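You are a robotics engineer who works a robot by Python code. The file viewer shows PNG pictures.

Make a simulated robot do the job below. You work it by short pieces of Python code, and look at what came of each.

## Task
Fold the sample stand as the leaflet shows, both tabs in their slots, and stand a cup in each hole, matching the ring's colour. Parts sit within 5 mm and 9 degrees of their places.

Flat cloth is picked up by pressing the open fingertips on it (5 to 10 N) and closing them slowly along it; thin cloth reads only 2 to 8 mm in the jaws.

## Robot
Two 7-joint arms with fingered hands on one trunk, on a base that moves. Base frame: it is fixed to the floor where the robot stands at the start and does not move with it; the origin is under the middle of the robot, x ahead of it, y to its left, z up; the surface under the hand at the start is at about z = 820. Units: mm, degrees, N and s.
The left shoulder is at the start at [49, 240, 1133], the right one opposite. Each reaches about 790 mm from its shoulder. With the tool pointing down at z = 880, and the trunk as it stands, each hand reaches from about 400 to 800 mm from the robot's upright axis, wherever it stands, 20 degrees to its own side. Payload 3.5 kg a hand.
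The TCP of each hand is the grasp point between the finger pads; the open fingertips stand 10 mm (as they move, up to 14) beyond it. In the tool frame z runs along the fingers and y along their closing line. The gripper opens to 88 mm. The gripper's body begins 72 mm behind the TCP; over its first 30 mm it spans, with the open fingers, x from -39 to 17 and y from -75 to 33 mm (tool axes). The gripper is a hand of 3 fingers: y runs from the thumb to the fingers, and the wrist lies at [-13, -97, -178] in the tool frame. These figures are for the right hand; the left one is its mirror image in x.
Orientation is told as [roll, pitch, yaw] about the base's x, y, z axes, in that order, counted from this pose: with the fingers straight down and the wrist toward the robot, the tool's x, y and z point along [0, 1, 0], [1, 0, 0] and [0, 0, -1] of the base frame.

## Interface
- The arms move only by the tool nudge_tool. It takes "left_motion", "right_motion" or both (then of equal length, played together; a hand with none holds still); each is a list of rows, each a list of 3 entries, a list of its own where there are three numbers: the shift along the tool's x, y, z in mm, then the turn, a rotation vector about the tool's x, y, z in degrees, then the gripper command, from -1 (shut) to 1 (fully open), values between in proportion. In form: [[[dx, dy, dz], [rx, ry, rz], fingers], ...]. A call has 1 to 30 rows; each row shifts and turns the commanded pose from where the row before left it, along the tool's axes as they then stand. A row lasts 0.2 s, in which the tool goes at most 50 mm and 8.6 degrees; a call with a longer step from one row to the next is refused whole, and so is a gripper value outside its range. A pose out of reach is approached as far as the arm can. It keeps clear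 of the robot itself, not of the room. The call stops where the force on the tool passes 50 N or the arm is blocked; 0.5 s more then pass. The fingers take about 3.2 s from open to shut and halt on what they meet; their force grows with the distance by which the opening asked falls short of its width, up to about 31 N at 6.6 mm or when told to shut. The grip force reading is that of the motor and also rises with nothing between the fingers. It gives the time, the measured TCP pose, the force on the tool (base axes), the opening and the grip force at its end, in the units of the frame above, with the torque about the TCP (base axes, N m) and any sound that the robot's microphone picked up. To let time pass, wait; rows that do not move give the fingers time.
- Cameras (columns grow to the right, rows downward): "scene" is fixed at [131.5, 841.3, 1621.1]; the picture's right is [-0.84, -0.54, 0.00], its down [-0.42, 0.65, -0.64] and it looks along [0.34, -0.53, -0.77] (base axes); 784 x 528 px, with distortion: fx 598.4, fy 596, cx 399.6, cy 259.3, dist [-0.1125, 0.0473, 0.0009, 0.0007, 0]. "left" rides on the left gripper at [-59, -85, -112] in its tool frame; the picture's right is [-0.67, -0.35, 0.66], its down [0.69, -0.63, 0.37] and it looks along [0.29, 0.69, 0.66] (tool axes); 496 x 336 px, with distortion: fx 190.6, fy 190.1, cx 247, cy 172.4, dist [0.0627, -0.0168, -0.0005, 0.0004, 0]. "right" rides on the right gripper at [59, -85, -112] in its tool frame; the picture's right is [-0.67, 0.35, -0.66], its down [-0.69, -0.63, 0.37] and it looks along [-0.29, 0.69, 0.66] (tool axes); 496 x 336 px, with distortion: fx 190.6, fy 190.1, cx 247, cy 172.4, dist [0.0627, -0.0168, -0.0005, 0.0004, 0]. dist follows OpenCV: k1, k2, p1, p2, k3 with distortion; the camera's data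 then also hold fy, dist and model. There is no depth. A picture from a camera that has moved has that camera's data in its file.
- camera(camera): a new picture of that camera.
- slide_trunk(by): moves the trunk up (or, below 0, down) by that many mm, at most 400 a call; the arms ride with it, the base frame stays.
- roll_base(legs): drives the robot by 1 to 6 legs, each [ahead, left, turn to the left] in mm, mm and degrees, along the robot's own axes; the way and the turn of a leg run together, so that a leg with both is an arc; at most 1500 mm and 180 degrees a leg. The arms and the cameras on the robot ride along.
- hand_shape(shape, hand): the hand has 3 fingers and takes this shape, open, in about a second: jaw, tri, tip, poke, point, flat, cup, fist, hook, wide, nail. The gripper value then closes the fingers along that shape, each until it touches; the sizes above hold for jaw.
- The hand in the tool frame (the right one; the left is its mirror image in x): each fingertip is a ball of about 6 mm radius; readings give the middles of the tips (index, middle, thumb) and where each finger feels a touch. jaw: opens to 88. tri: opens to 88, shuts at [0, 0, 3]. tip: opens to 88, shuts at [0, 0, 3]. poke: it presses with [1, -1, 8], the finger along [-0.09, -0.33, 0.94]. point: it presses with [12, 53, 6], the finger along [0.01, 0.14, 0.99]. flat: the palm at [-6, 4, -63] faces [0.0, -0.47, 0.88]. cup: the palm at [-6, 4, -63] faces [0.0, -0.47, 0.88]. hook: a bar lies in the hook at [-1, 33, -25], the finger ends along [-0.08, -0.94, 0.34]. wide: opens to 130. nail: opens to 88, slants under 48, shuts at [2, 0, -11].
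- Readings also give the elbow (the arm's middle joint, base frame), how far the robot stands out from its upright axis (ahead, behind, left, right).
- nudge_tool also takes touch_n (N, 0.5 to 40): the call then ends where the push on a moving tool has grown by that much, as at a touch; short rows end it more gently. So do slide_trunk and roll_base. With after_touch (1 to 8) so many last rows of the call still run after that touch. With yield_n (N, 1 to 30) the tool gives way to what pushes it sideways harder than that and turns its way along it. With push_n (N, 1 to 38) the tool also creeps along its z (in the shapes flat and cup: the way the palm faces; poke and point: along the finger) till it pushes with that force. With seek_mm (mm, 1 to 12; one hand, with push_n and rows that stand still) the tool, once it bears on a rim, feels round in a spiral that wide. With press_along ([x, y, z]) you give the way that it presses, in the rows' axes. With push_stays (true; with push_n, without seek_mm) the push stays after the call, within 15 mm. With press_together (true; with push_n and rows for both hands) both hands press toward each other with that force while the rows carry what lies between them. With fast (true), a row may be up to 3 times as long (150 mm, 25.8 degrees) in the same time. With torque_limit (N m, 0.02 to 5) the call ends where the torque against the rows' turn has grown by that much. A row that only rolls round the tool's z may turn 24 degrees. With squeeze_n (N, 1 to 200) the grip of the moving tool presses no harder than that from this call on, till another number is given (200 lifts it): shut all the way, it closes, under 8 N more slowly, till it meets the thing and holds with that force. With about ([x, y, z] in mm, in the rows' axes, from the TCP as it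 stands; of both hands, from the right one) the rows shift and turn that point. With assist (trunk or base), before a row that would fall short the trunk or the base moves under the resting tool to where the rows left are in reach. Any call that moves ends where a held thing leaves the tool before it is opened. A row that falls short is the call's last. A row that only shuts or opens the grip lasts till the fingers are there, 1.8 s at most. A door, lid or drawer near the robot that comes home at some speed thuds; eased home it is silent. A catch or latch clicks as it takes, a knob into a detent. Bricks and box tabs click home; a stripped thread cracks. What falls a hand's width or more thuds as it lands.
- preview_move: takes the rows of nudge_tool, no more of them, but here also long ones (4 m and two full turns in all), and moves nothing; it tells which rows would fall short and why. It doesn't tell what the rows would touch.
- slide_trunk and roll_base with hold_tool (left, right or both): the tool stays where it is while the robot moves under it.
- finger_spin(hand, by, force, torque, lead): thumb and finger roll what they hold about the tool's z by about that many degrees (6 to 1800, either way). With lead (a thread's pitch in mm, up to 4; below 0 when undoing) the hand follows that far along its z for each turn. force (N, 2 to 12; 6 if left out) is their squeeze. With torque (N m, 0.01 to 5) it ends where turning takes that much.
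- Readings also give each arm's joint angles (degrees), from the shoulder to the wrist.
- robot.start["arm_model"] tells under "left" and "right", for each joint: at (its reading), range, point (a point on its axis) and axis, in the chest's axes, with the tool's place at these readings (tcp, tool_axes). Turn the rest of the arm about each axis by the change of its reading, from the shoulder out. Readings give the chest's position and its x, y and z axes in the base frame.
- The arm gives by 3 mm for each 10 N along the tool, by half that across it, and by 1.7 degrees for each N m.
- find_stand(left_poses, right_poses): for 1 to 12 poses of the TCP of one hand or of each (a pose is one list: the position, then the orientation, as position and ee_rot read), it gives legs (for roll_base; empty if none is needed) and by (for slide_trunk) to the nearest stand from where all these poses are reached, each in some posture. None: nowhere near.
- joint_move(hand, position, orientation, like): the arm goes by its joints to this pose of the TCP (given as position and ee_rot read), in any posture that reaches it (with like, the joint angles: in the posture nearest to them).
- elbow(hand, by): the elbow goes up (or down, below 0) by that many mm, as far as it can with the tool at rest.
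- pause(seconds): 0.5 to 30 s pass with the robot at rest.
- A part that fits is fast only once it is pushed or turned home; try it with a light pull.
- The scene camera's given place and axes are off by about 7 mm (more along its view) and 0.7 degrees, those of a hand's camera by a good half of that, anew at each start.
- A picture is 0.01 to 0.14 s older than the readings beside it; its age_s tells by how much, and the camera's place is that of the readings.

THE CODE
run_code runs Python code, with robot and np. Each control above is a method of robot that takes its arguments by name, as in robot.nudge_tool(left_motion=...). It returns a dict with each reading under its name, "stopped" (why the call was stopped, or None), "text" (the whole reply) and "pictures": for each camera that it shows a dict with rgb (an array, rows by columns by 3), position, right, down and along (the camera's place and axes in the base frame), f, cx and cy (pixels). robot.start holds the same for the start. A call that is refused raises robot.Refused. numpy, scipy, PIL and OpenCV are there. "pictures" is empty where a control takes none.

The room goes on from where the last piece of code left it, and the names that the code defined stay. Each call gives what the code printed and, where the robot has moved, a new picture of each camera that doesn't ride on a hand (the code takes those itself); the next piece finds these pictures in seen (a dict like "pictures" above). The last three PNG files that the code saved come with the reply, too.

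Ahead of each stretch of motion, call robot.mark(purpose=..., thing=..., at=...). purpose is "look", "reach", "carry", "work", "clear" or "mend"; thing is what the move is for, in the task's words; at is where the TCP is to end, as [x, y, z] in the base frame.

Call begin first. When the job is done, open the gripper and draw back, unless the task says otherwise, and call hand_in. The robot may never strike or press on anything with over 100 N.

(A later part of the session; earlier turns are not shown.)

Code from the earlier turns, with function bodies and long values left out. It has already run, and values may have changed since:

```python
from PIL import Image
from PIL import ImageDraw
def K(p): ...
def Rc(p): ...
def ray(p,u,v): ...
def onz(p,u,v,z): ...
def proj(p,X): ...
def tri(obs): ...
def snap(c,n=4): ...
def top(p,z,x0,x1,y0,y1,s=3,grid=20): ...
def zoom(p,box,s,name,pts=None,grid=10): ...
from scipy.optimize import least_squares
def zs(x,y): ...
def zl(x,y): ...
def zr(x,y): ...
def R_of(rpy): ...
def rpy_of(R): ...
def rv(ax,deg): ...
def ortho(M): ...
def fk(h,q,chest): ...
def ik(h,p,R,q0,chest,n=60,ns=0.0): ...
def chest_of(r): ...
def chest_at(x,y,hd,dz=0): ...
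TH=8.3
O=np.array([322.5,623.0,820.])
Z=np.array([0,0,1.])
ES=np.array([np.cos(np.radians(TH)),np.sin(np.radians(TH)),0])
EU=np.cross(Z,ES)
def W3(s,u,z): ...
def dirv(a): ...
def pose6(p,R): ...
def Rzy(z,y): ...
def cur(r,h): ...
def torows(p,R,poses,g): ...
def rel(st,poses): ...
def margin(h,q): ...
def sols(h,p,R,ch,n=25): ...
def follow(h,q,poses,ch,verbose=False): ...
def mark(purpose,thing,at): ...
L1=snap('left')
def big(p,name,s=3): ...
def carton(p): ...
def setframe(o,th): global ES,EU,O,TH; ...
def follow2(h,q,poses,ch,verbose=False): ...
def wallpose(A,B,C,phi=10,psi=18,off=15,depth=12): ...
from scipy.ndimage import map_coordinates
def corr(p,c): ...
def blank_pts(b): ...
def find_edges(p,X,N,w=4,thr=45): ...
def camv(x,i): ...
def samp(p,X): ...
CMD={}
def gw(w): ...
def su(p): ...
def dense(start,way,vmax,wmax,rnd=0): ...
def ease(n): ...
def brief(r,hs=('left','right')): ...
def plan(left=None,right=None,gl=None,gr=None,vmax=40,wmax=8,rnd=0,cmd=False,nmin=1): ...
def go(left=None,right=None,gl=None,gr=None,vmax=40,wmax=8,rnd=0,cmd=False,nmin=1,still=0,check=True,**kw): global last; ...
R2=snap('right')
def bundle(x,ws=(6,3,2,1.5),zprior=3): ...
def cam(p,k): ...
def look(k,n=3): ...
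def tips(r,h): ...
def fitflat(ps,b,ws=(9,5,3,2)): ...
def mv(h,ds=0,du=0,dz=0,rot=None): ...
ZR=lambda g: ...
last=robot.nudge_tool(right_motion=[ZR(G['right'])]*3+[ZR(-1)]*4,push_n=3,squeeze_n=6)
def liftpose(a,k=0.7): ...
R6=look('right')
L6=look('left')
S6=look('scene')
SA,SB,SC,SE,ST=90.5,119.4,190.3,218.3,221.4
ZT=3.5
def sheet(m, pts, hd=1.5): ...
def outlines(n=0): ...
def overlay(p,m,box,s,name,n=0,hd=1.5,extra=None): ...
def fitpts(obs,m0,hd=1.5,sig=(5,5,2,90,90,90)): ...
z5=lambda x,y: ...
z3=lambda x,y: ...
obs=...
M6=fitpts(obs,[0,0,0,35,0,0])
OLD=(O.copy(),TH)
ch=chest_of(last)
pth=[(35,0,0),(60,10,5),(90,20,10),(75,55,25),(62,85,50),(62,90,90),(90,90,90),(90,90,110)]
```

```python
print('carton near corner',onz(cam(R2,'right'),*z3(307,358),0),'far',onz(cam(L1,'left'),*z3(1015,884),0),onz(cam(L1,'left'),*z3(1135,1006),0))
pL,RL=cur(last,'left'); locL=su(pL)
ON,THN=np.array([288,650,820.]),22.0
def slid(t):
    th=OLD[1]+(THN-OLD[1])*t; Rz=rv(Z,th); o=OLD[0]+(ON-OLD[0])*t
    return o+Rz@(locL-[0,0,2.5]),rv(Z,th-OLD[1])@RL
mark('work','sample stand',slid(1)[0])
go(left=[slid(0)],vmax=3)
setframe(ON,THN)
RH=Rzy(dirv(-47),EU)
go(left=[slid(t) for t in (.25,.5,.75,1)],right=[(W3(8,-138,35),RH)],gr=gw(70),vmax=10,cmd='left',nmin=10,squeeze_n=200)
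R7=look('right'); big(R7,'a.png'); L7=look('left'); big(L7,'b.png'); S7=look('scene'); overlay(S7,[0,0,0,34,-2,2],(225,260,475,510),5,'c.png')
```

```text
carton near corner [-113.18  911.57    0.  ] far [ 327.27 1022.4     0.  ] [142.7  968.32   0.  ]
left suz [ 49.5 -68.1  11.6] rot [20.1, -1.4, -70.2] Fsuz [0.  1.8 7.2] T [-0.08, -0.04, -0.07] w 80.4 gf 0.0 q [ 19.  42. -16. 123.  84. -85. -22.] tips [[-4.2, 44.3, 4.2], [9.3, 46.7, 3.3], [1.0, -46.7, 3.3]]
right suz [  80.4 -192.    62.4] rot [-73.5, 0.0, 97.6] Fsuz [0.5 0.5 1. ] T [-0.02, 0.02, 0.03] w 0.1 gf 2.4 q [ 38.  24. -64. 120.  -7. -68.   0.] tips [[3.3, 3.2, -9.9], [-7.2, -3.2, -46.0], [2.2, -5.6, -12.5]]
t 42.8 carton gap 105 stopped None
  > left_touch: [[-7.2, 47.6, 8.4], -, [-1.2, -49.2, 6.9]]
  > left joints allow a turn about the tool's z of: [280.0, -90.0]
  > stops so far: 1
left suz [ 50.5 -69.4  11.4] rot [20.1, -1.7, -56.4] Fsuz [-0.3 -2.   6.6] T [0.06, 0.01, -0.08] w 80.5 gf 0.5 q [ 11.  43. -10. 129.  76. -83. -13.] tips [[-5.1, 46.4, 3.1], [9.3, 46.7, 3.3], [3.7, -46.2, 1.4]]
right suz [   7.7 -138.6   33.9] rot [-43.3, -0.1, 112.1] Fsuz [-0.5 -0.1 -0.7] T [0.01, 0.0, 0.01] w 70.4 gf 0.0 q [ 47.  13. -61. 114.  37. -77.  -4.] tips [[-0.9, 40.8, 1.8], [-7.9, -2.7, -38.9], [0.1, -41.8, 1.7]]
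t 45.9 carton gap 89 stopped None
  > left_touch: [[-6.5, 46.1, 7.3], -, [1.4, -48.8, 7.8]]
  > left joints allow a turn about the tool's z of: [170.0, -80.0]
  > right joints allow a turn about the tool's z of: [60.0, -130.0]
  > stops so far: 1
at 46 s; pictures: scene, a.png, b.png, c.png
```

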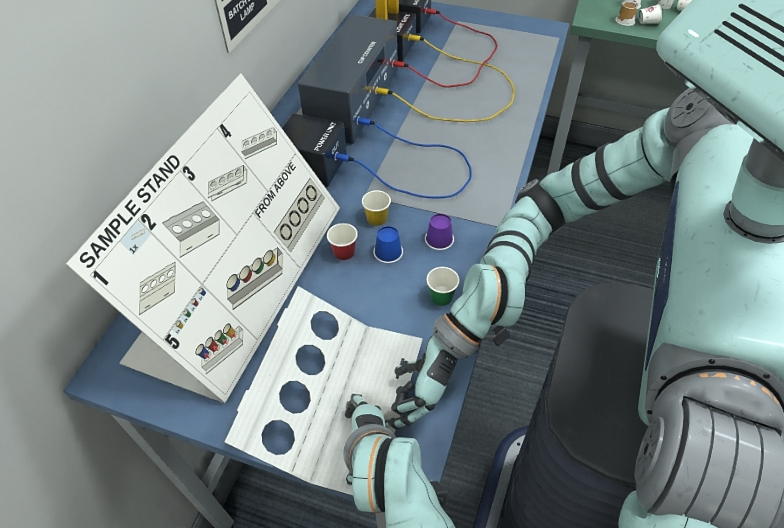

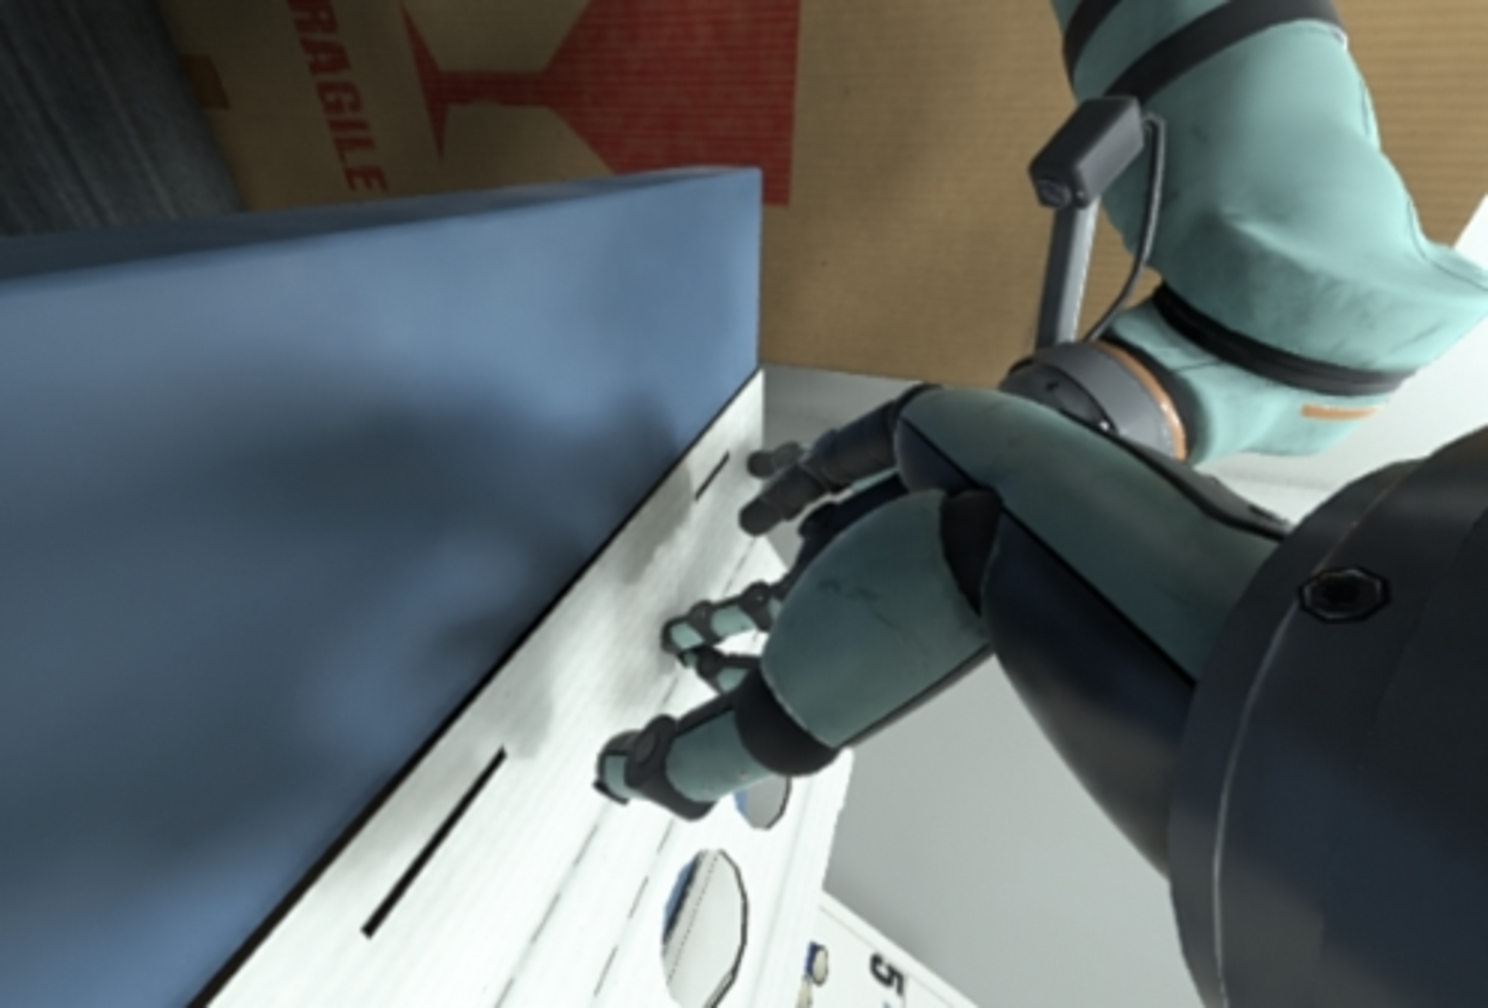

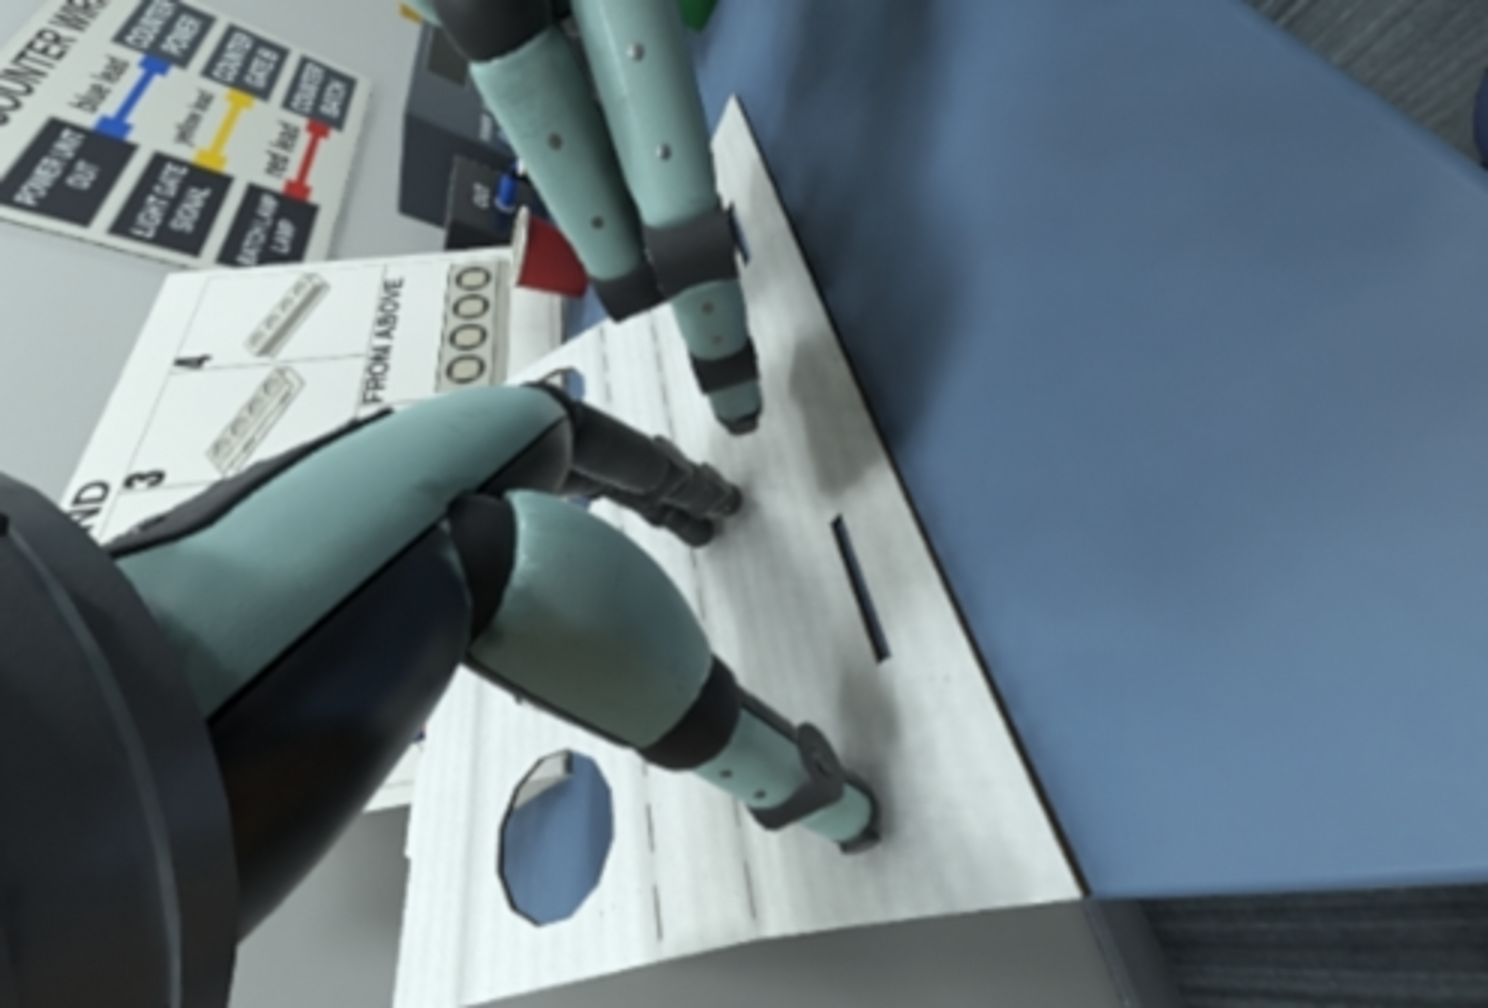

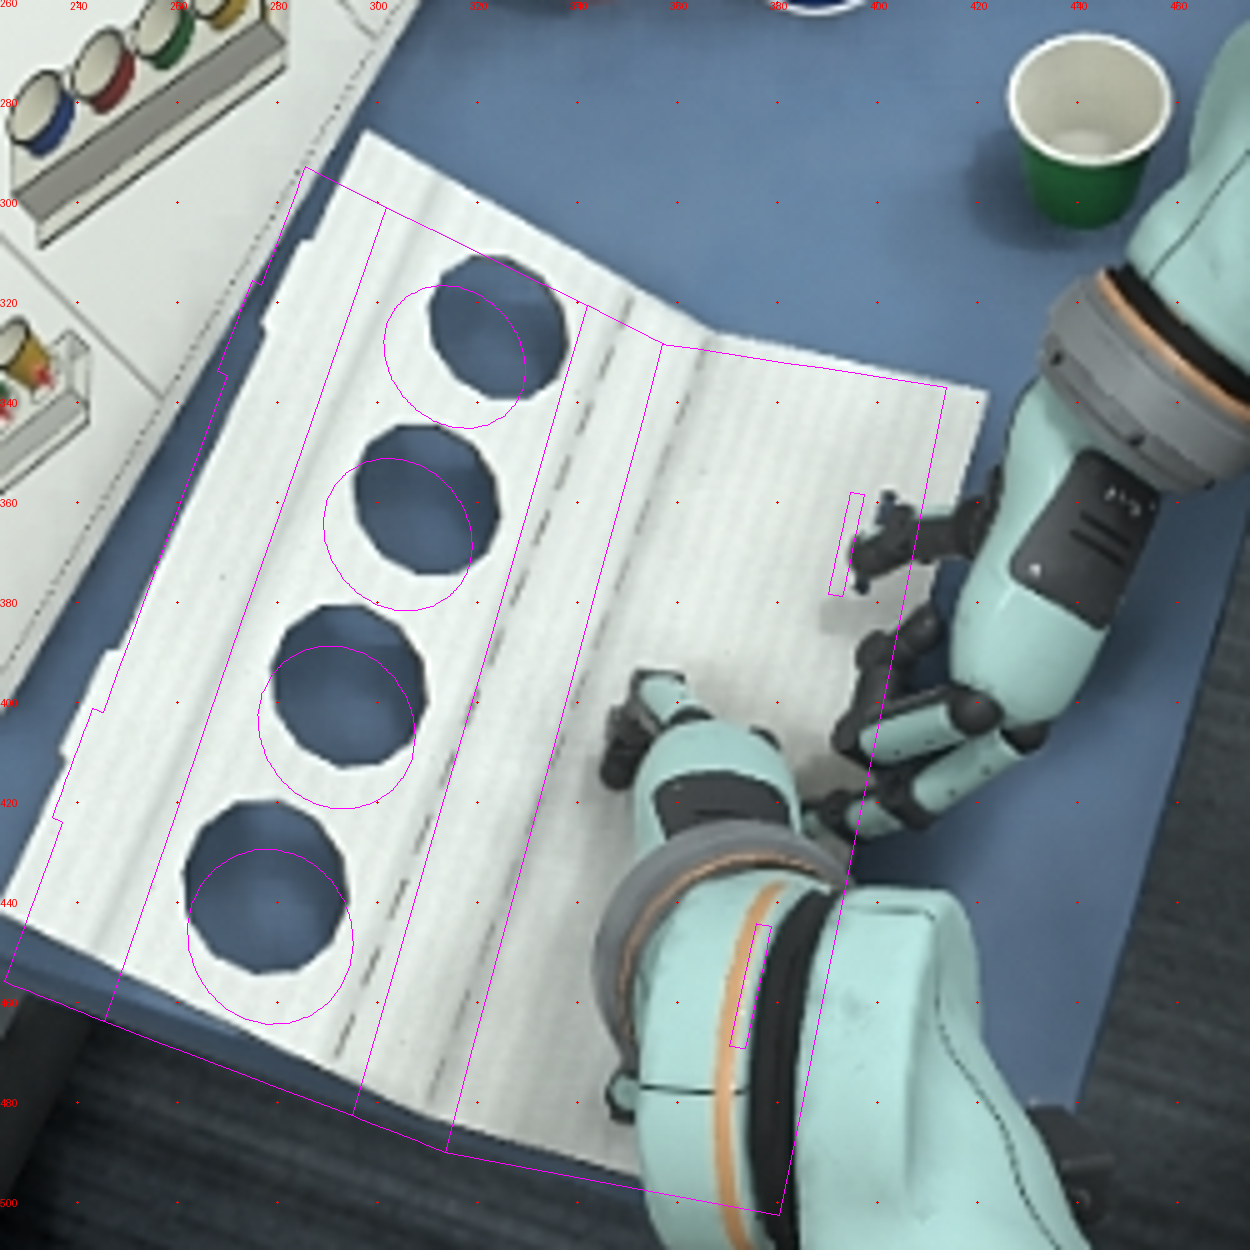

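```python
z5b=lambda x,y:(225+x/5-.5,260+y/5-.5)
obs=[(S7,(SE,-260,0),z5b(366,127)),(S7,(0,-260,0),z5b(991,392)),(S7,(155,-37,0),z5b(265,887)),(S7,(155,-99,0),z5b(349,686)),(S7,(155,-161,0),z5b(426,499)),(S7,(155,-223,0),z5b(498,327)),
(L7,(0,0,0),z3(1083,896)),(L7,(0,-260,0),z3(734,94)),(R7,(0,0,0),z3(763,368))]
M7=fitpts(obs,[0,0,0,34,0,0],sig=(20,20,10,90,3,3))
def edge_samples():
    Pp=[];N=[]
    for t in np.linspace(.03,.97,24): Pp+=[(0,-t*260),(t*SE,0),(t*SE,-260)]; N+=[(-1,0),(0,1),(0,-1)]
    for t in [.04,.08,.12,.35,.4,.45,.5,.55,.6,.65,.88,.92,.96]: Pp.append((SE,-t*260)); N.append((1,0))
    for k in range(4):
        for a in np.radians(np.arange(7.5,360,15)): Pp.append((155.1+23.25*np.cos(a),-37-62*k+23.25*np.sin(a))); N.append((-np.cos(a),-np.sin(a)))
    return np.c_[np.array(Pp),np.zeros(len(Pp))],np.c_[np.array(N),np.zeros(len(N))]
EP,EN=edge_samples()
def edges2(p,X,XN,XT,w,thr=30,ch=0):
    uv=proj(p,X); T=proj(p,XT)-uv; n=np.c_[T[:,1],-T[:,0]]; n/=np.linalg.norm(n,axis=1)[:,None]+1e-9
    n*=np.sign(np.sum(n*(proj(p,XN)-uv),1))[:,None]
    ts=np.arange(-w-2,w+2.01,.1); g=p['rgb'][...,ch].astype(float) if isinstance(ch,int) else ch(p['rgb'].astype(float)); Hh,Ww=g.shape
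    Q=uv[:,None]+n[:,None]*ts[None,:,None]
    pr=map_coordinates(g,[Q[...,1],Q[...,0]],order=3,mode='nearest')
    d=pr[:,:-16]-pr[:,16:]; d[:,:12]=0; d[:,-12:]=0; i=d.argmax(1); t=ts[i+8]
    ok=(d.max(1)>thr)&(uv[:,0]>6)&(uv[:,0]<Ww-6)&(uv[:,1]>6)&(uv[:,1]<Hh-6)&(np.abs(t)<w-.05)
    return uv+n*t[:,None],n,ok
def fitauto(ps,m,ws=(5,3,2),sig=(50,50,50,50,1,1)):
    m=np.array(m,float); m0=m.copy()
    for w in ws:
        X,XN,XT=sheet(m,EP),sheet(m,EP+.3*EN),sheet(m,EP+.3*np.cross(Z,EN)); E=[edges2(p,X,XN,XT,w) for p in ps]
        def res(v):
            X=sheet(v,EP); return np.concatenate([np.sum((proj(p,X)-e)*n,1)[ok] for p,(e,n,ok) in zip(ps,E)]+[(v-m0)/sig])
        s=least_squares(res,m,loss='soft_l1',f_scale=.5); m=s.x
    print(m,np.median(np.abs(s.fun)),[int(e[2].sum()) for e in E]); return m
for ps in ([S7],[L7],[R7]): fitauto(ps,M7)
M7=fitauto([S7,L7,R7],M7)
```

```text
[ 8.88 -2.01 -4.79 31.48  0.95  0.97] res [-0.5  0.4 -0.7 -0.4  0.3 -0.5  0.2 -0.5  0.2 -0.2  0.  -0.1  0.3  0.2  0.3 -0.1 -0.3  0.8]
[ 9.18 -0.95 -4.96 32.26  0.72  0.7 ] 0.10218451932313023 [163]
[ 9.15 -1.89 -4.79 34.72 -2.19  0.78] 0.10595402701938966 [91]
[ 8.09 -2.15 -4.65 33.06  0.14  0.81] 0.11296211682532531 [66]
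[ 9.03 -1.65 -4.8  33.66 -0.91  0.85] 0.26279545947000044 [162, 92, 65]
at 46 s; pictures: none, as the robot has not moved
```

```python
def adopt(m):
    setframe(W3(m[0],m[1],0),TH+m[2]); return np.r_[0,0,0,m[3:]]
M7=adopt(M7); print(O,TH)
def wall2(A,B,C,lead,phi=12,psi=15,off=12.5,depth=10):
    # pinch point (between the pads) lies on the wall's mid-plane, off mm from crease C
    c=W3(SA,-depth,2)+(SB-SA)*dirv(A)+(SC-SB)*dirv(A+B); Wd=A+B+C; Wh=Wd+lead
    y=-dirv(Wh+90); z=-EU*np.cos(np.radians(phi))+dirv(Wh)*np.sin(np.radians(phi))
    R=np.array([np.cross(y,z),y,z]).T@rv([1,0,0],psi)
    return c+off*dirv(Wd)-R@[0,0,3],R
pth=[(33,0,0,10),(60,10,5,12),(90,20,10,12),(75,55,25,12),(62,85,50,12),(62,90,90,15),(90,90,90,15),(90,90,90,25)]
ch=chest_of(last)
for psi in (15,19):
    PP=[wall2(*a,psi=psi) for a in pth]
    q,e1,e2,_=ik('left',*PP[0],[45,70,-70,80,35,50,140],ch); print(psi,follow2('left',q,PP,ch,True))
```

```text
[296.99 651.86 820.  ] 17.19525359006371
    [ 58.  69. -89.  68.  12.  65. 163.] 0 0 [ 138.  826. 1070.] 61
    [ 46.  71. -72.  76.  12.  76. 115.] 0 0 [  98.  836. 1053.] 41
    [ 34.  69. -57.  78.  -6.  97.  69.] 0 0 [  69.  834. 1025.] 36
    [ 32.  62. -48.  71. -30. 115.  36.] 0 0 [ 77. 819. 997.] 51
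    [ 33.  60. -42.  69. -56. 128.  -7.] 0 0 [ 85. 814. 992.] 58
    [ 31.  67. -39.  79. -64. 115. -42.] 0 0 [  66.  831. 1017.] 37
    [ 21.  70. -35.  88. -65.  98. -60.] 0 0 [  29.  836. 1019.] 23
    [ 18.  71. -33.  91. -64.  91. -66.] 0 0 [  17.  838. 1023.] 18
15 (9, 18, 128)
    [ 58.  65. -89.  63.   8.  73. 162.] 0 0 [ 147.  819. 1058.] 70
    [ 47.  69. -73.  72.   6.  82. 116.] 0 0 [ 109.  831. 1049.] 48
    [ 36.  69. -59.  77. -10.  98.  70.] 0 0 [  76.  834. 1030.] 37
    [ 33.  65. -49.  72. -31. 112.  37.] 0 0 [  78.  825. 1009.] 47
    [ 32.  63. -43.  73. -52. 120.  -3.] 0 0 [  77.  823. 1004.] 48
    [ 28.  69. -38.  83. -59. 107. -38.] 0 0 [  52.  835. 1023.] 30
    [ 18.  70. -34.  90. -60.  92. -59.] 0 0 [  17.  837. 1020.] 19
    [ 15.  71. -31.  93. -60.  87. -65.] 0 0 [   6.  838. 1022.] 15
19 (10, 15, 120)
at 46 s; pictures: none, as the robot has not moved
```

```python
RH=Rzy(dirv(-47),EU)
mark('work','sample stand base panel',W3(7,-130,8))
go(right=[(W3(7,-130,16),RH),(W3(7,-130,4.0),RH)],vmax=6,rnd=2,still=3)
print(su(tips(last,'right')))
R8=look('right'); big(R8,'a.png'); L8=look('left'); big(L8,'b.png')
```

```text
left suz [ 46.7 -64.5  11.4] rot [20.2, -1.7, -56.4] Fsuz [ 0.1 -0.3  6.3] T [-0.03, -0.01, -0.1] w 80.5 gf 0.9 q [ 11.  43. -10. 129.  76. -83. -13.] tips [[-3.9, 45.8, 2.9], [9.3, 46.7, 3.3], [3.7, -46.2, 1.4]]
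right suz [   6.2 -130.3    9.9] rot [-43.1, -0.2, 107.1] Fsuz [ 0.4 -2.4 14.1] T [0.0, -0.05, -0.05] w 69.6 gf 0.1 q [ 44.  10. -64. 110.  28. -77.   0.] tips [[-1.9, 41.5, 1.8], [-7.9, -2.7, -38.9], [-2.1, -42.2, 1.2]]
t 48.3 carton gap 89 stopped None
  > left_mean force: [1.08, -0.48, 6.47]
  > left_touch: [[-5.8, 46.7, 6.9], -, [1.1, -49.9, 7.1]]
  > right_mean force: [-0.92, -1.67, 12.69]
  > right_touch: [[0.8, 45.8, 8.2], -, [1.2, -46.8, 7.9]]
  > right joints allow a turn about the tool's z of: [60.0, -110.0]
  > stops so far: 1
[[   8.85  -88.81   10.03]
 [ -14.65 -133.09   43.69]
 [   8.45 -172.51   10.31]]
at 48 s; pictures: scene, a.png, b.png
```

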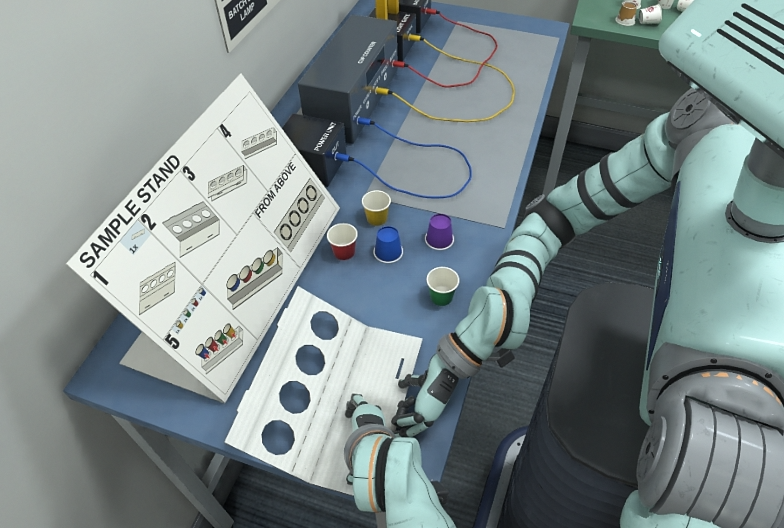

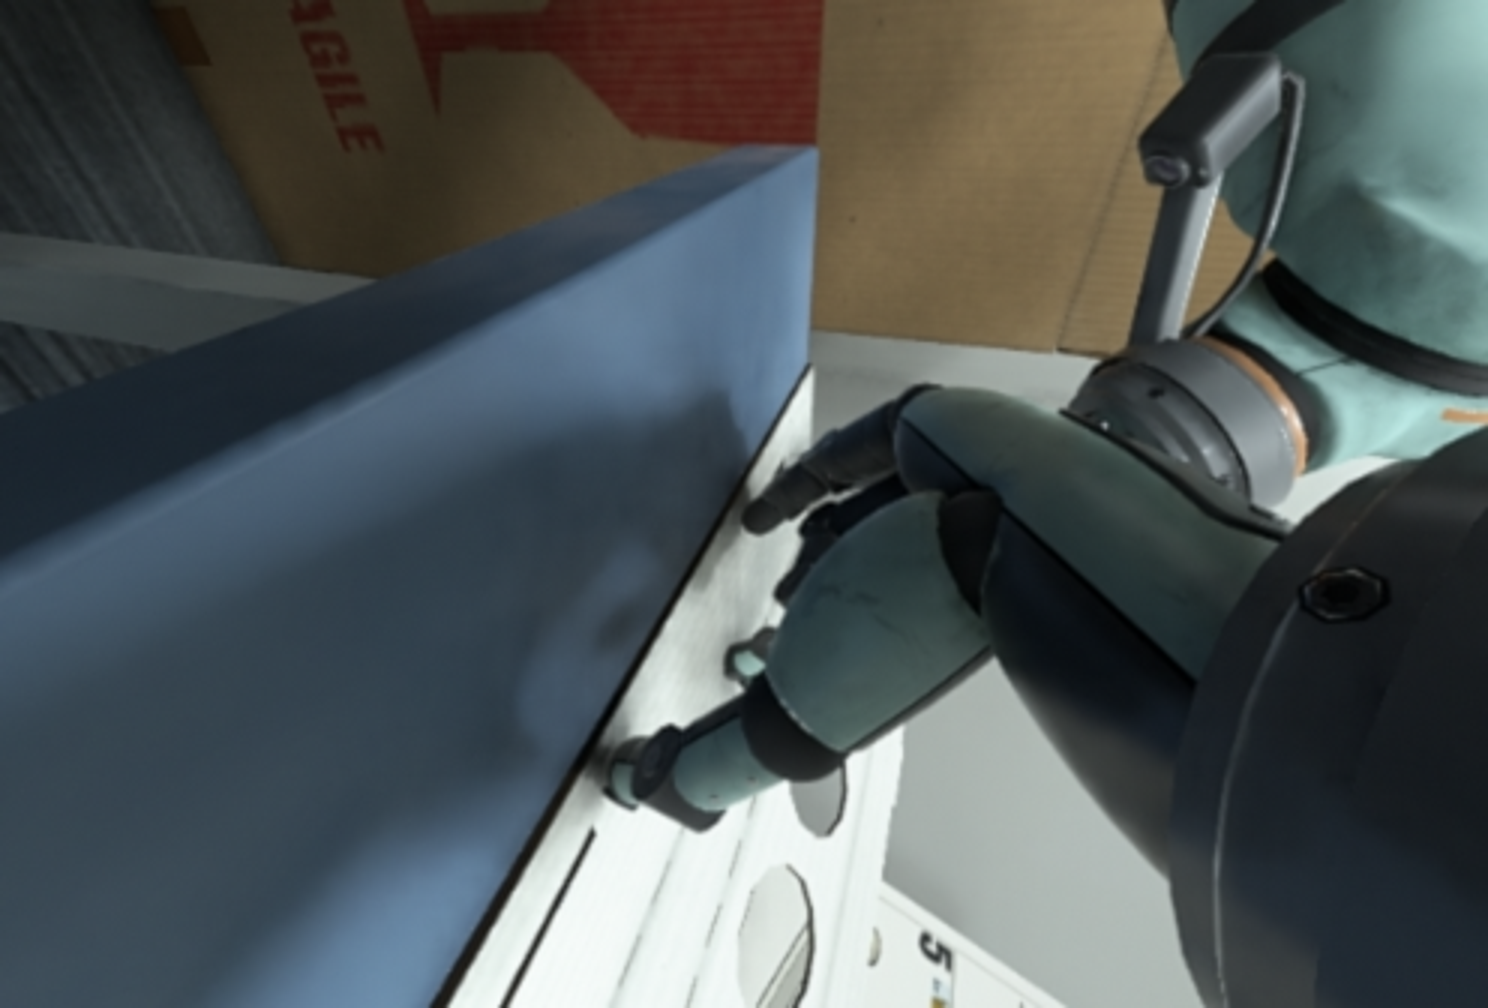

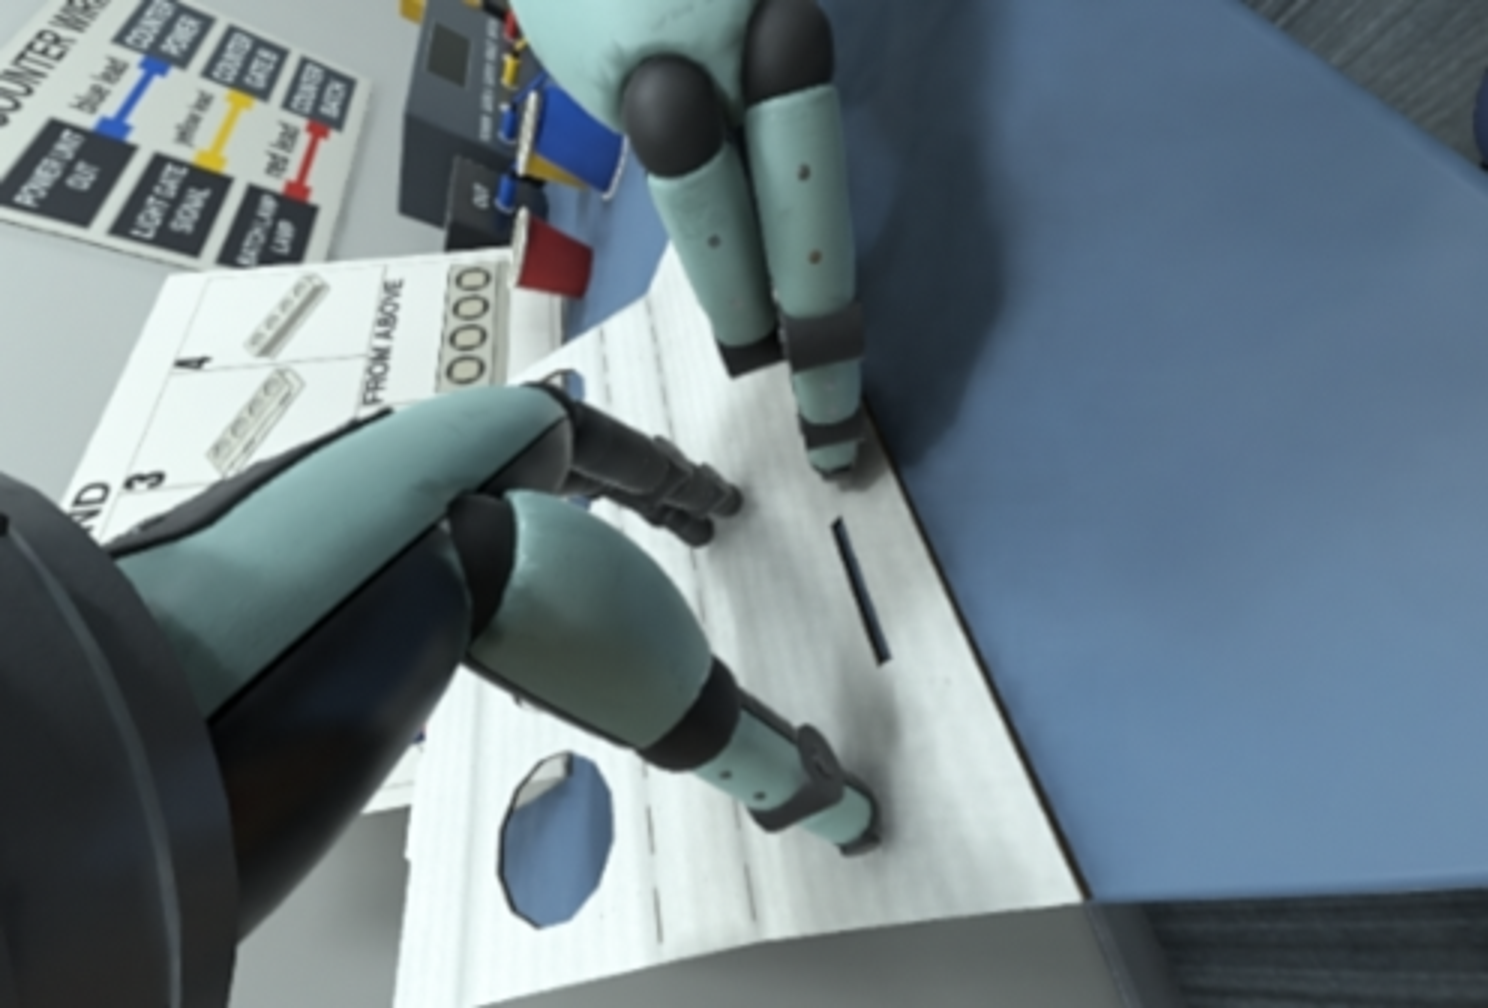

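```python
PSI=16
pg,Rg=wall2(33,0,0,10,psi=PSI); ppre=pg+45*EU
ch=chest_of(last)
qg,e1,e2,pts=ik('left',ppre,Rg,[50,70,-80,72,20,60,155],ch); print(qg,e1,carton(pts[3])-72)
def show(q0,q1):
    for t in np.linspace(0,1,9):
        q=q0+(q1-q0)*t; x_,R_,pts,_=fk('left',q,ch); print(q.round(),su(x_).round(),'cam',su(x_+R_@[-59,-85,-112]).round(),'wrist',su(pts[5]).round(),round(carton(pts[3])-72),round(carton(x_)))
pL,RL=cur(last,'left')
for pm,Rm in [(W3(70,50,70),Rzy(-EU-.8*Z,ES)),(W3(130,50,80),Rzy(-EU-.5*Z,ES))]:
    m,m6,qm=follow('left',np.array(last['left_joint angles']),[(pL+30*Z+15*EU,RL),(pm,Rm)],ch,True); show(qm,qg)
print(robot.preview_move(left_motion=torows(pL,RL,[(pL+30*Z+15*EU,RL),(pm,Rm),(ppre,Rg)]+[wall2(*a,psi=PSI) for a in pth],1))['text'])
```

```text
[ 55.88  67.67 -87.21  58.52   4.59  77.06 163.73] 0.005359982895209412 60.18949191838368
    [ 12.  50.  -8. 130.  82. -82. -10.] 0 0 [ 11. 787. 936.]
    [ -5.  55.  12. 112. 109. -57.  37.] 0 0 [-71. 797. 965.]
[ -5.  55.  12. 112. 109. -57.  37.] [70. 50. 70.] cam [-15. 101. 186.] wrist [-27. 197. 171.] 35 290
[  3.  57.  -0. 105.  96. -40.  52.] [129.  42.  48.] cam [ 42.  89. 164.] wrist [  5. 175. 137.] 37 296
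[ 10.  58. -13.  98.  83. -23.  68.] [178.  37.  34.] cam [ 84.  83. 144.] wrist [ 30. 156. 106.] 40 299
[ 18.  60. -25.  92.  70.  -7.  84.] [213.  32.  29.] cam [110.  84. 129.] wrist [ 50. 143.  79.] 43 302
[ 25.  61. -38.  85.  57.  10. 100.] [233.  26.  34.] cam [123.  90. 119.] wrist [ 66. 139.  57.] 47 308
[ 33.  63. -50.  78.  44.  27. 116.] [237.  18.  44.] cam [131. 103. 113.] wrist [ 79. 146.  42.] 51 315
[ 41.  65. -62.  72.  31.  44. 132.] [227.  14.  52.] cam [139. 124. 111.] wrist [ 92. 164.  35.] 54 320
[ 48.  66. -75.  65.  18.  60. 148.] [207.  19.  58.] cam [153. 150. 114.] wrist [104. 193.  40.] 58 315
[ 56.  68. -87.  59.   5.  77. 164.] [185.  38.  62.] cam [172. 178. 120.] wrist [116. 228.  58.] 60 297
    [ 12.  50.  -8. 130.  82. -82. -10.] 0 0 [ 11. 787. 936.]
    [  8.  48.  10.  95. 120. -64.  32.] 0 0 [ -8. 785. 935.]
[  8.  48.  10.  95. 120. -64.  32.] [130.  50.  80.] cam [ 45. 124. 183.] wrist [ 33. 215. 148.] 63 287
[ 14.  51.  -2.  91. 106. -46.  48.] [186.  40.  52.] cam [102. 101. 163.] wrist [ 62. 182. 125.] 63 295
[ 20.  53. -14.  86.  91. -28.  65.] [231.  38.  34.] cam [140.  90. 145.] wrist [ 82. 157. 103.] 63 295
[ 26.  56. -26.  82.  77. -11.  81.] [263.  39.  31.] cam [160.  87. 133.] wrist [ 95. 141.  83.] 63 293
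[ 32.  58. -38.  77.  62.   7.  98.] [279.  36.  41.] cam [166.  91. 127.] wrist [104. 136.  65.] 64 296
[ 38.  60. -51.  72.  48.  24. 114.] [276.  28.  55.] cam [163. 103. 124.] wrist [110. 143.  52.] 64 304
[ 44.  63. -63.  68.  33.  42. 131.] [256.  19.  64.] cam [160. 123. 122.] wrist [113. 162.  46.] 63 313
[ 50.  65. -75.  63.  19.  59. 147.] [223.  21.  66.] cam [163. 150. 121.] wrist [115. 192.  47.] 62 313
[ 56.  68. -87.  59.   5.  77. 164.] [185.  38.  62.] cam [172. 178. 120.] wrist [116. 228.  58.] 60 297
left hand would fall short: row 7, 8, 9, 10, 11 (row 7: joint 5 at its end (1 is at the shoulder); short by 26.0 mm and 34.0 degrees; another posture of the arm reaches the last pose; with assist the robot looks for a place from which the rows are in reach)
left fingertips at the last pose, as now bent (base frame): [[286.0, 627.0, 811.0], [281.0, 623.0, 823.0], [349.0, 672.0, 860.0]]
at 48 s; pictures: scene
```

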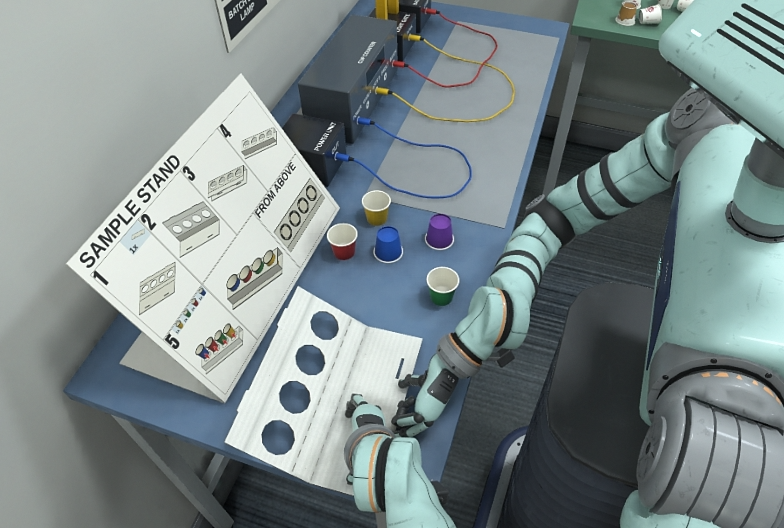

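```python
ppre=pg+70*EU
qg,e1,e2,pts=ik('left',ppre,Rg,[50,66,-78,60,10,75,155],ch); print(qg,e1)
mark('reach','sample stand tab wall',pg)
go(left=[(pL+28*Z+14*EU,RL),(W3(90,70,70),Rzy(-EU-.8*Z,ES-.2*EU))],gl=gw(30),vmax=25,rnd=10)
show(np.array(last['left_joint angles']),qg)
S9=look('scene'); M9=fitauto([S9],M7)
```

```text
[ 54.11  67.   -84.98  52.72   0.08  82.91 164.07] 0.1245680810228915
left suz [ 49.8 -42.6  36.5] rot [16.5, -4.3, -52.8] Fsuz [-0.4  0.2 -0.3] T [0.0, 0.0, 0.0] w 31.0 gf 0.1 q [ 11.  47.  -4. 130.  84. -84.  -9.] tips [[-4.6, 21.5, 3.2], [9.2, 20.3, 3.6], [0.0, -21.7, 2.0]]
right suz [   8.  -128.9   12.1] rot [-43.4, 0.0, 106.9] Fsuz [ 1.8 -1.8  7.2] T [-0.06, -0.09, -0.01] w 70.3 gf 0.1 q [ 44.  10. -63. 111.  29. -78.   0.] tips [[3.2, 41.3, 3.1], [-7.9, -2.7, -38.9], [1.8, -40.7, 1.9]]
t 49.7 carton gap 74 stopped stopped in row 3 (left hand): the held thing left the tool; the commanded pose is now the measured one
  > right_touch: [[4.3, 45.3, 8.3], -, [5.9, -46.4, 8.4]]
  > left joints allow a turn about the tool's z of: [240.0, -100.0]
  > stops so far: 1
  > stopped in row 3 (left hand): the held thing left the tool; the commanded pose is now the measured one
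[ 11.  47.  -4. 130.  84. -84.  -9.] [ 46. -44.  42.] cam [-69.  12. 126.] wrist [-28.  45. 209.] 74 384
[ 16.  50. -14. 120.  74. -63.  13.] [ 90. -75.  24.] cam [-28. -36. 113.] wrist [  6.  35. 173.] 72 414
[ 21.  52. -24. 110.  63. -42.  35.] [135. -93.  11.] cam [ 19. -61. 104.] wrist [ 33.  31. 135.] 71 430
[ 27.  55. -34. 101.  53. -22.  56.] [175. -96.   5.] cam [ 60. -60.  98.] wrist [55. 38. 98.] 69 432
[ 32.  57. -44.  91.  42.  -1.  78.] [202. -86.   6.] cam [ 89. -34.  95.] wrist [73. 58. 66.] 68 421
[ 38.  60. -55.  82.  32.  20.  99.] [213. -65.  14.] cam [109.  12.  95.] wrist [87. 92. 43.] 67 399
[ 43.  62. -65.  72.  21.  41. 121.] [210. -32.  26.] cam [126.  72.  99.] wrist [100. 138.  32.] 65 367
[ 49.  65. -75.  62.  11.  62. 142.] [198.  11.  41.] cam [147. 138. 108.] wrist [109. 193.  36.] 63 324
[ 54.  67. -85.  53.   0.  83. 164.] [185.  63.  62.] cam [172. 203. 120.] wrist [115. 253.  58.] 61 272
[-0.59  1.21 -0.04 33.55 -0.87  0.73] 0.09988576043350925 [164]
at 50 s; pictures: scene
```

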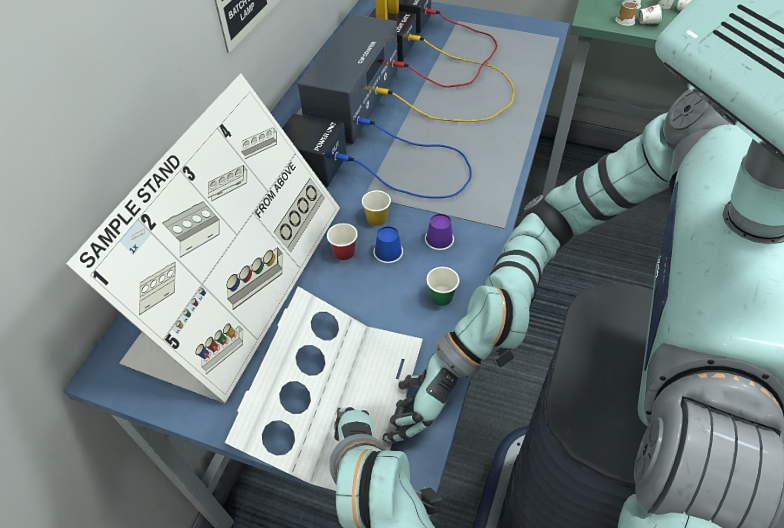

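```python
go(left=[(W3(90,70,70),Rzy(-EU-.8*Z,ES-.2*EU))],right=[mv('right',dz=-3.5)],vmax=25)
show(np.array(last['left_joint angles']),qg)
print(su(tips(last,'right')))
```

```text
left suz [89.5 69.8 71.9] rot [-50.8, -5.5, 12.8] Fsuz [0.5 0.6 0.2] T [0.02, 0.01, 0.02] w 31.0 gf 0.0 q [  0.  48.  18. 104. 115. -69.  27.] tips [[-4.6, 21.5, 3.2], [9.2, 20.3, 3.6], [0.0, -21.7, 2.0]]
right suz [   5.8 -129.1    9.5] rot [-43.3, -0.6, 107.1] Fsuz [-1.4 -1.4  7.2] T [0.17, 0.01, 0.02] w 70.3 gf 0.0 q [ 43.  10. -64. 110.  28. -76.   0.] tips [[0.0, 40.3, 2.0], [-7.9, -2.7, -38.9], [-2.9, -37.6, 2.8]]
t 52.7 carton gap 54 stopped None
  > right_touch: [[2.1, 45.3, 7.8], -, [-0.3, -43.0, 8.5]]
  > left joints allow a turn about the tool's z of: [70.0, -130.0]
  > right joints allow a turn about the tool's z of: [50.0, -130.0]
  > stops so far: 1
[  0.  48.  18. 104. 115. -69.  27.] [86. 69. 75.] cam [ -6. 126. 182.] wrist [ -9. 223. 168.] 58 270
[  7.  50.   5.  98. 101. -50.  44.] [151.  57.  49.] cam [ 61. 104. 162.] wrist [ 28. 193. 136.] 57 279
[ 14.  53.  -8.  92.  86. -31.  61.] [205.  53.  30.] cam [109.  94. 142.] wrist [ 55. 167. 106.] 58 281
[ 21.  55. -21.  85.  72. -12.  78.] [243.  53.  25.] cam [137.  92. 127.] wrist [ 75. 151.  79.] 59 280
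[ 27.  57. -34.  79.  58.   7.  95.] [264.  49.  33.] cam [148.  98. 118.] wrist [ 88. 146.  57.] 60 283
[ 34.  60. -47.  72.  43.  26. 113.] [265.  41.  46.] cam [148. 113. 113.] wrist [ 97. 155.  41.] 61 291
[ 41.  62. -59.  66.  29.  45. 130.] [247.  35.  56.] cam [149. 138. 112.] wrist [105. 178.  34.] 61 298
[ 47.  65. -72.  59.  14.  64. 147.] [218.  40.  60.] cam [157. 169. 115.] wrist [111. 211.  39.] 61 293
[ 54.  67. -85.  53.   0.  83. 164.] [185.  63.  62.] cam [172. 203. 120.] wrist [115. 253.  58.] 61 272
[[   7.23  -88.83    8.47]
 [ -15.14 -132.16   43.2 ]
 [   9.76 -166.74    9.06]]
at 53 s; pictures: scene
```

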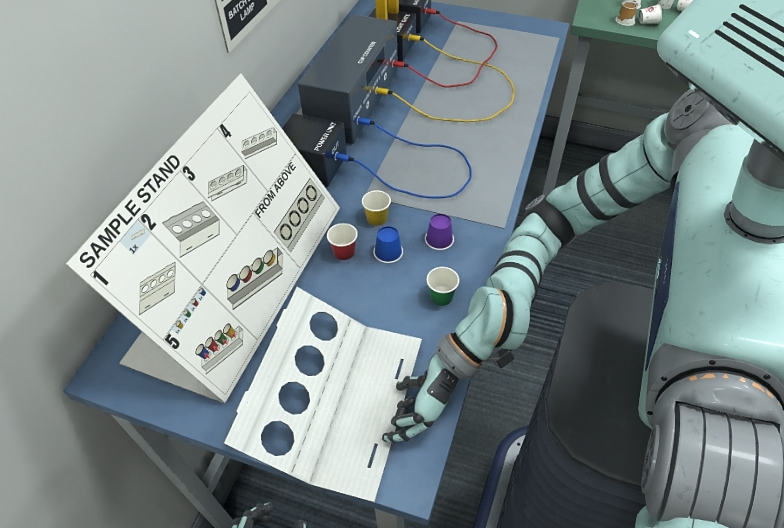

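```python
def jm(h,p,R,q):
    global last
    last=robot.joint_move(hand=h,position=[float(v) for v in p],orientation=[float(v) for v in rpy_of(R)],like=[float(v) for v in q]); CMD[h]=(p,R); brief(last)
jm('left',ppre,Rg,qg)
L9=look('left'); S9=look('scene'); R9=look('right')
M9=fitauto([S9],M7); fitauto([L9],M9); M9=fitauto([S9,L9],M9)
overlay(L9,M9,(0,0,496,336),3,'a.png')
print(robot.preview_move(left_motion=torows(*cur(last,'left'),[wall2(*a,psi=PSI) for a in pth],-1))['text'])
```

```text
left suz [185.1  62.6  62.1] rot [-117.0, 41.7, -4.1] Fsuz [-0.1 -0.7 -0.2] T [0.0, -0.02, -0.03] w 31.1 gf 0.2 q [ 54.  68. -84.  55.   0.  82. 164.] tips [[-4.6, 21.5, 3.2], [9.2, 20.3, 3.6], [0.0, -21.7, 2.0]]
right suz [   5.9 -129.     9.9] rot [-43.3, -0.7, 106.9] Fsuz [-0.5 -1.4  8.3] T [0.21, 0.04, -0.02] w 70.4 gf 0.1 q [ 43.  10. -64. 111.  28. -76.   0.] tips [[-0.4, 40.5, 3.2], [-7.9, -2.7, -38.9], [-2.9, -37.6, 2.8]]
t 55.6 carton gap 55 stopped None
  > right_touch: [[2.0, 44.8, 7.8], -, [-0.1, -41.2, 8.6]]
  > stops so far: 1
[-0.02  1.63  0.16 33.54 -0.89  0.67] 0.10095851461731775 [176]
[ 0.28  6.38  0.08 32.81 -0.14  0.63] 0.2920263490042622 [130]
[-0.02  1.58  0.02 30.9   1.72  0.37] 0.19038612400615712 [175, 128]
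every row is in reach
left fingertips at the last pose, as now bent (base frame): [[305.0, 639.0, 824.0], [300.0, 635.0, 836.0], [334.0, 660.0, 848.0]]
at 56 s; pictures: scene, a.png
```

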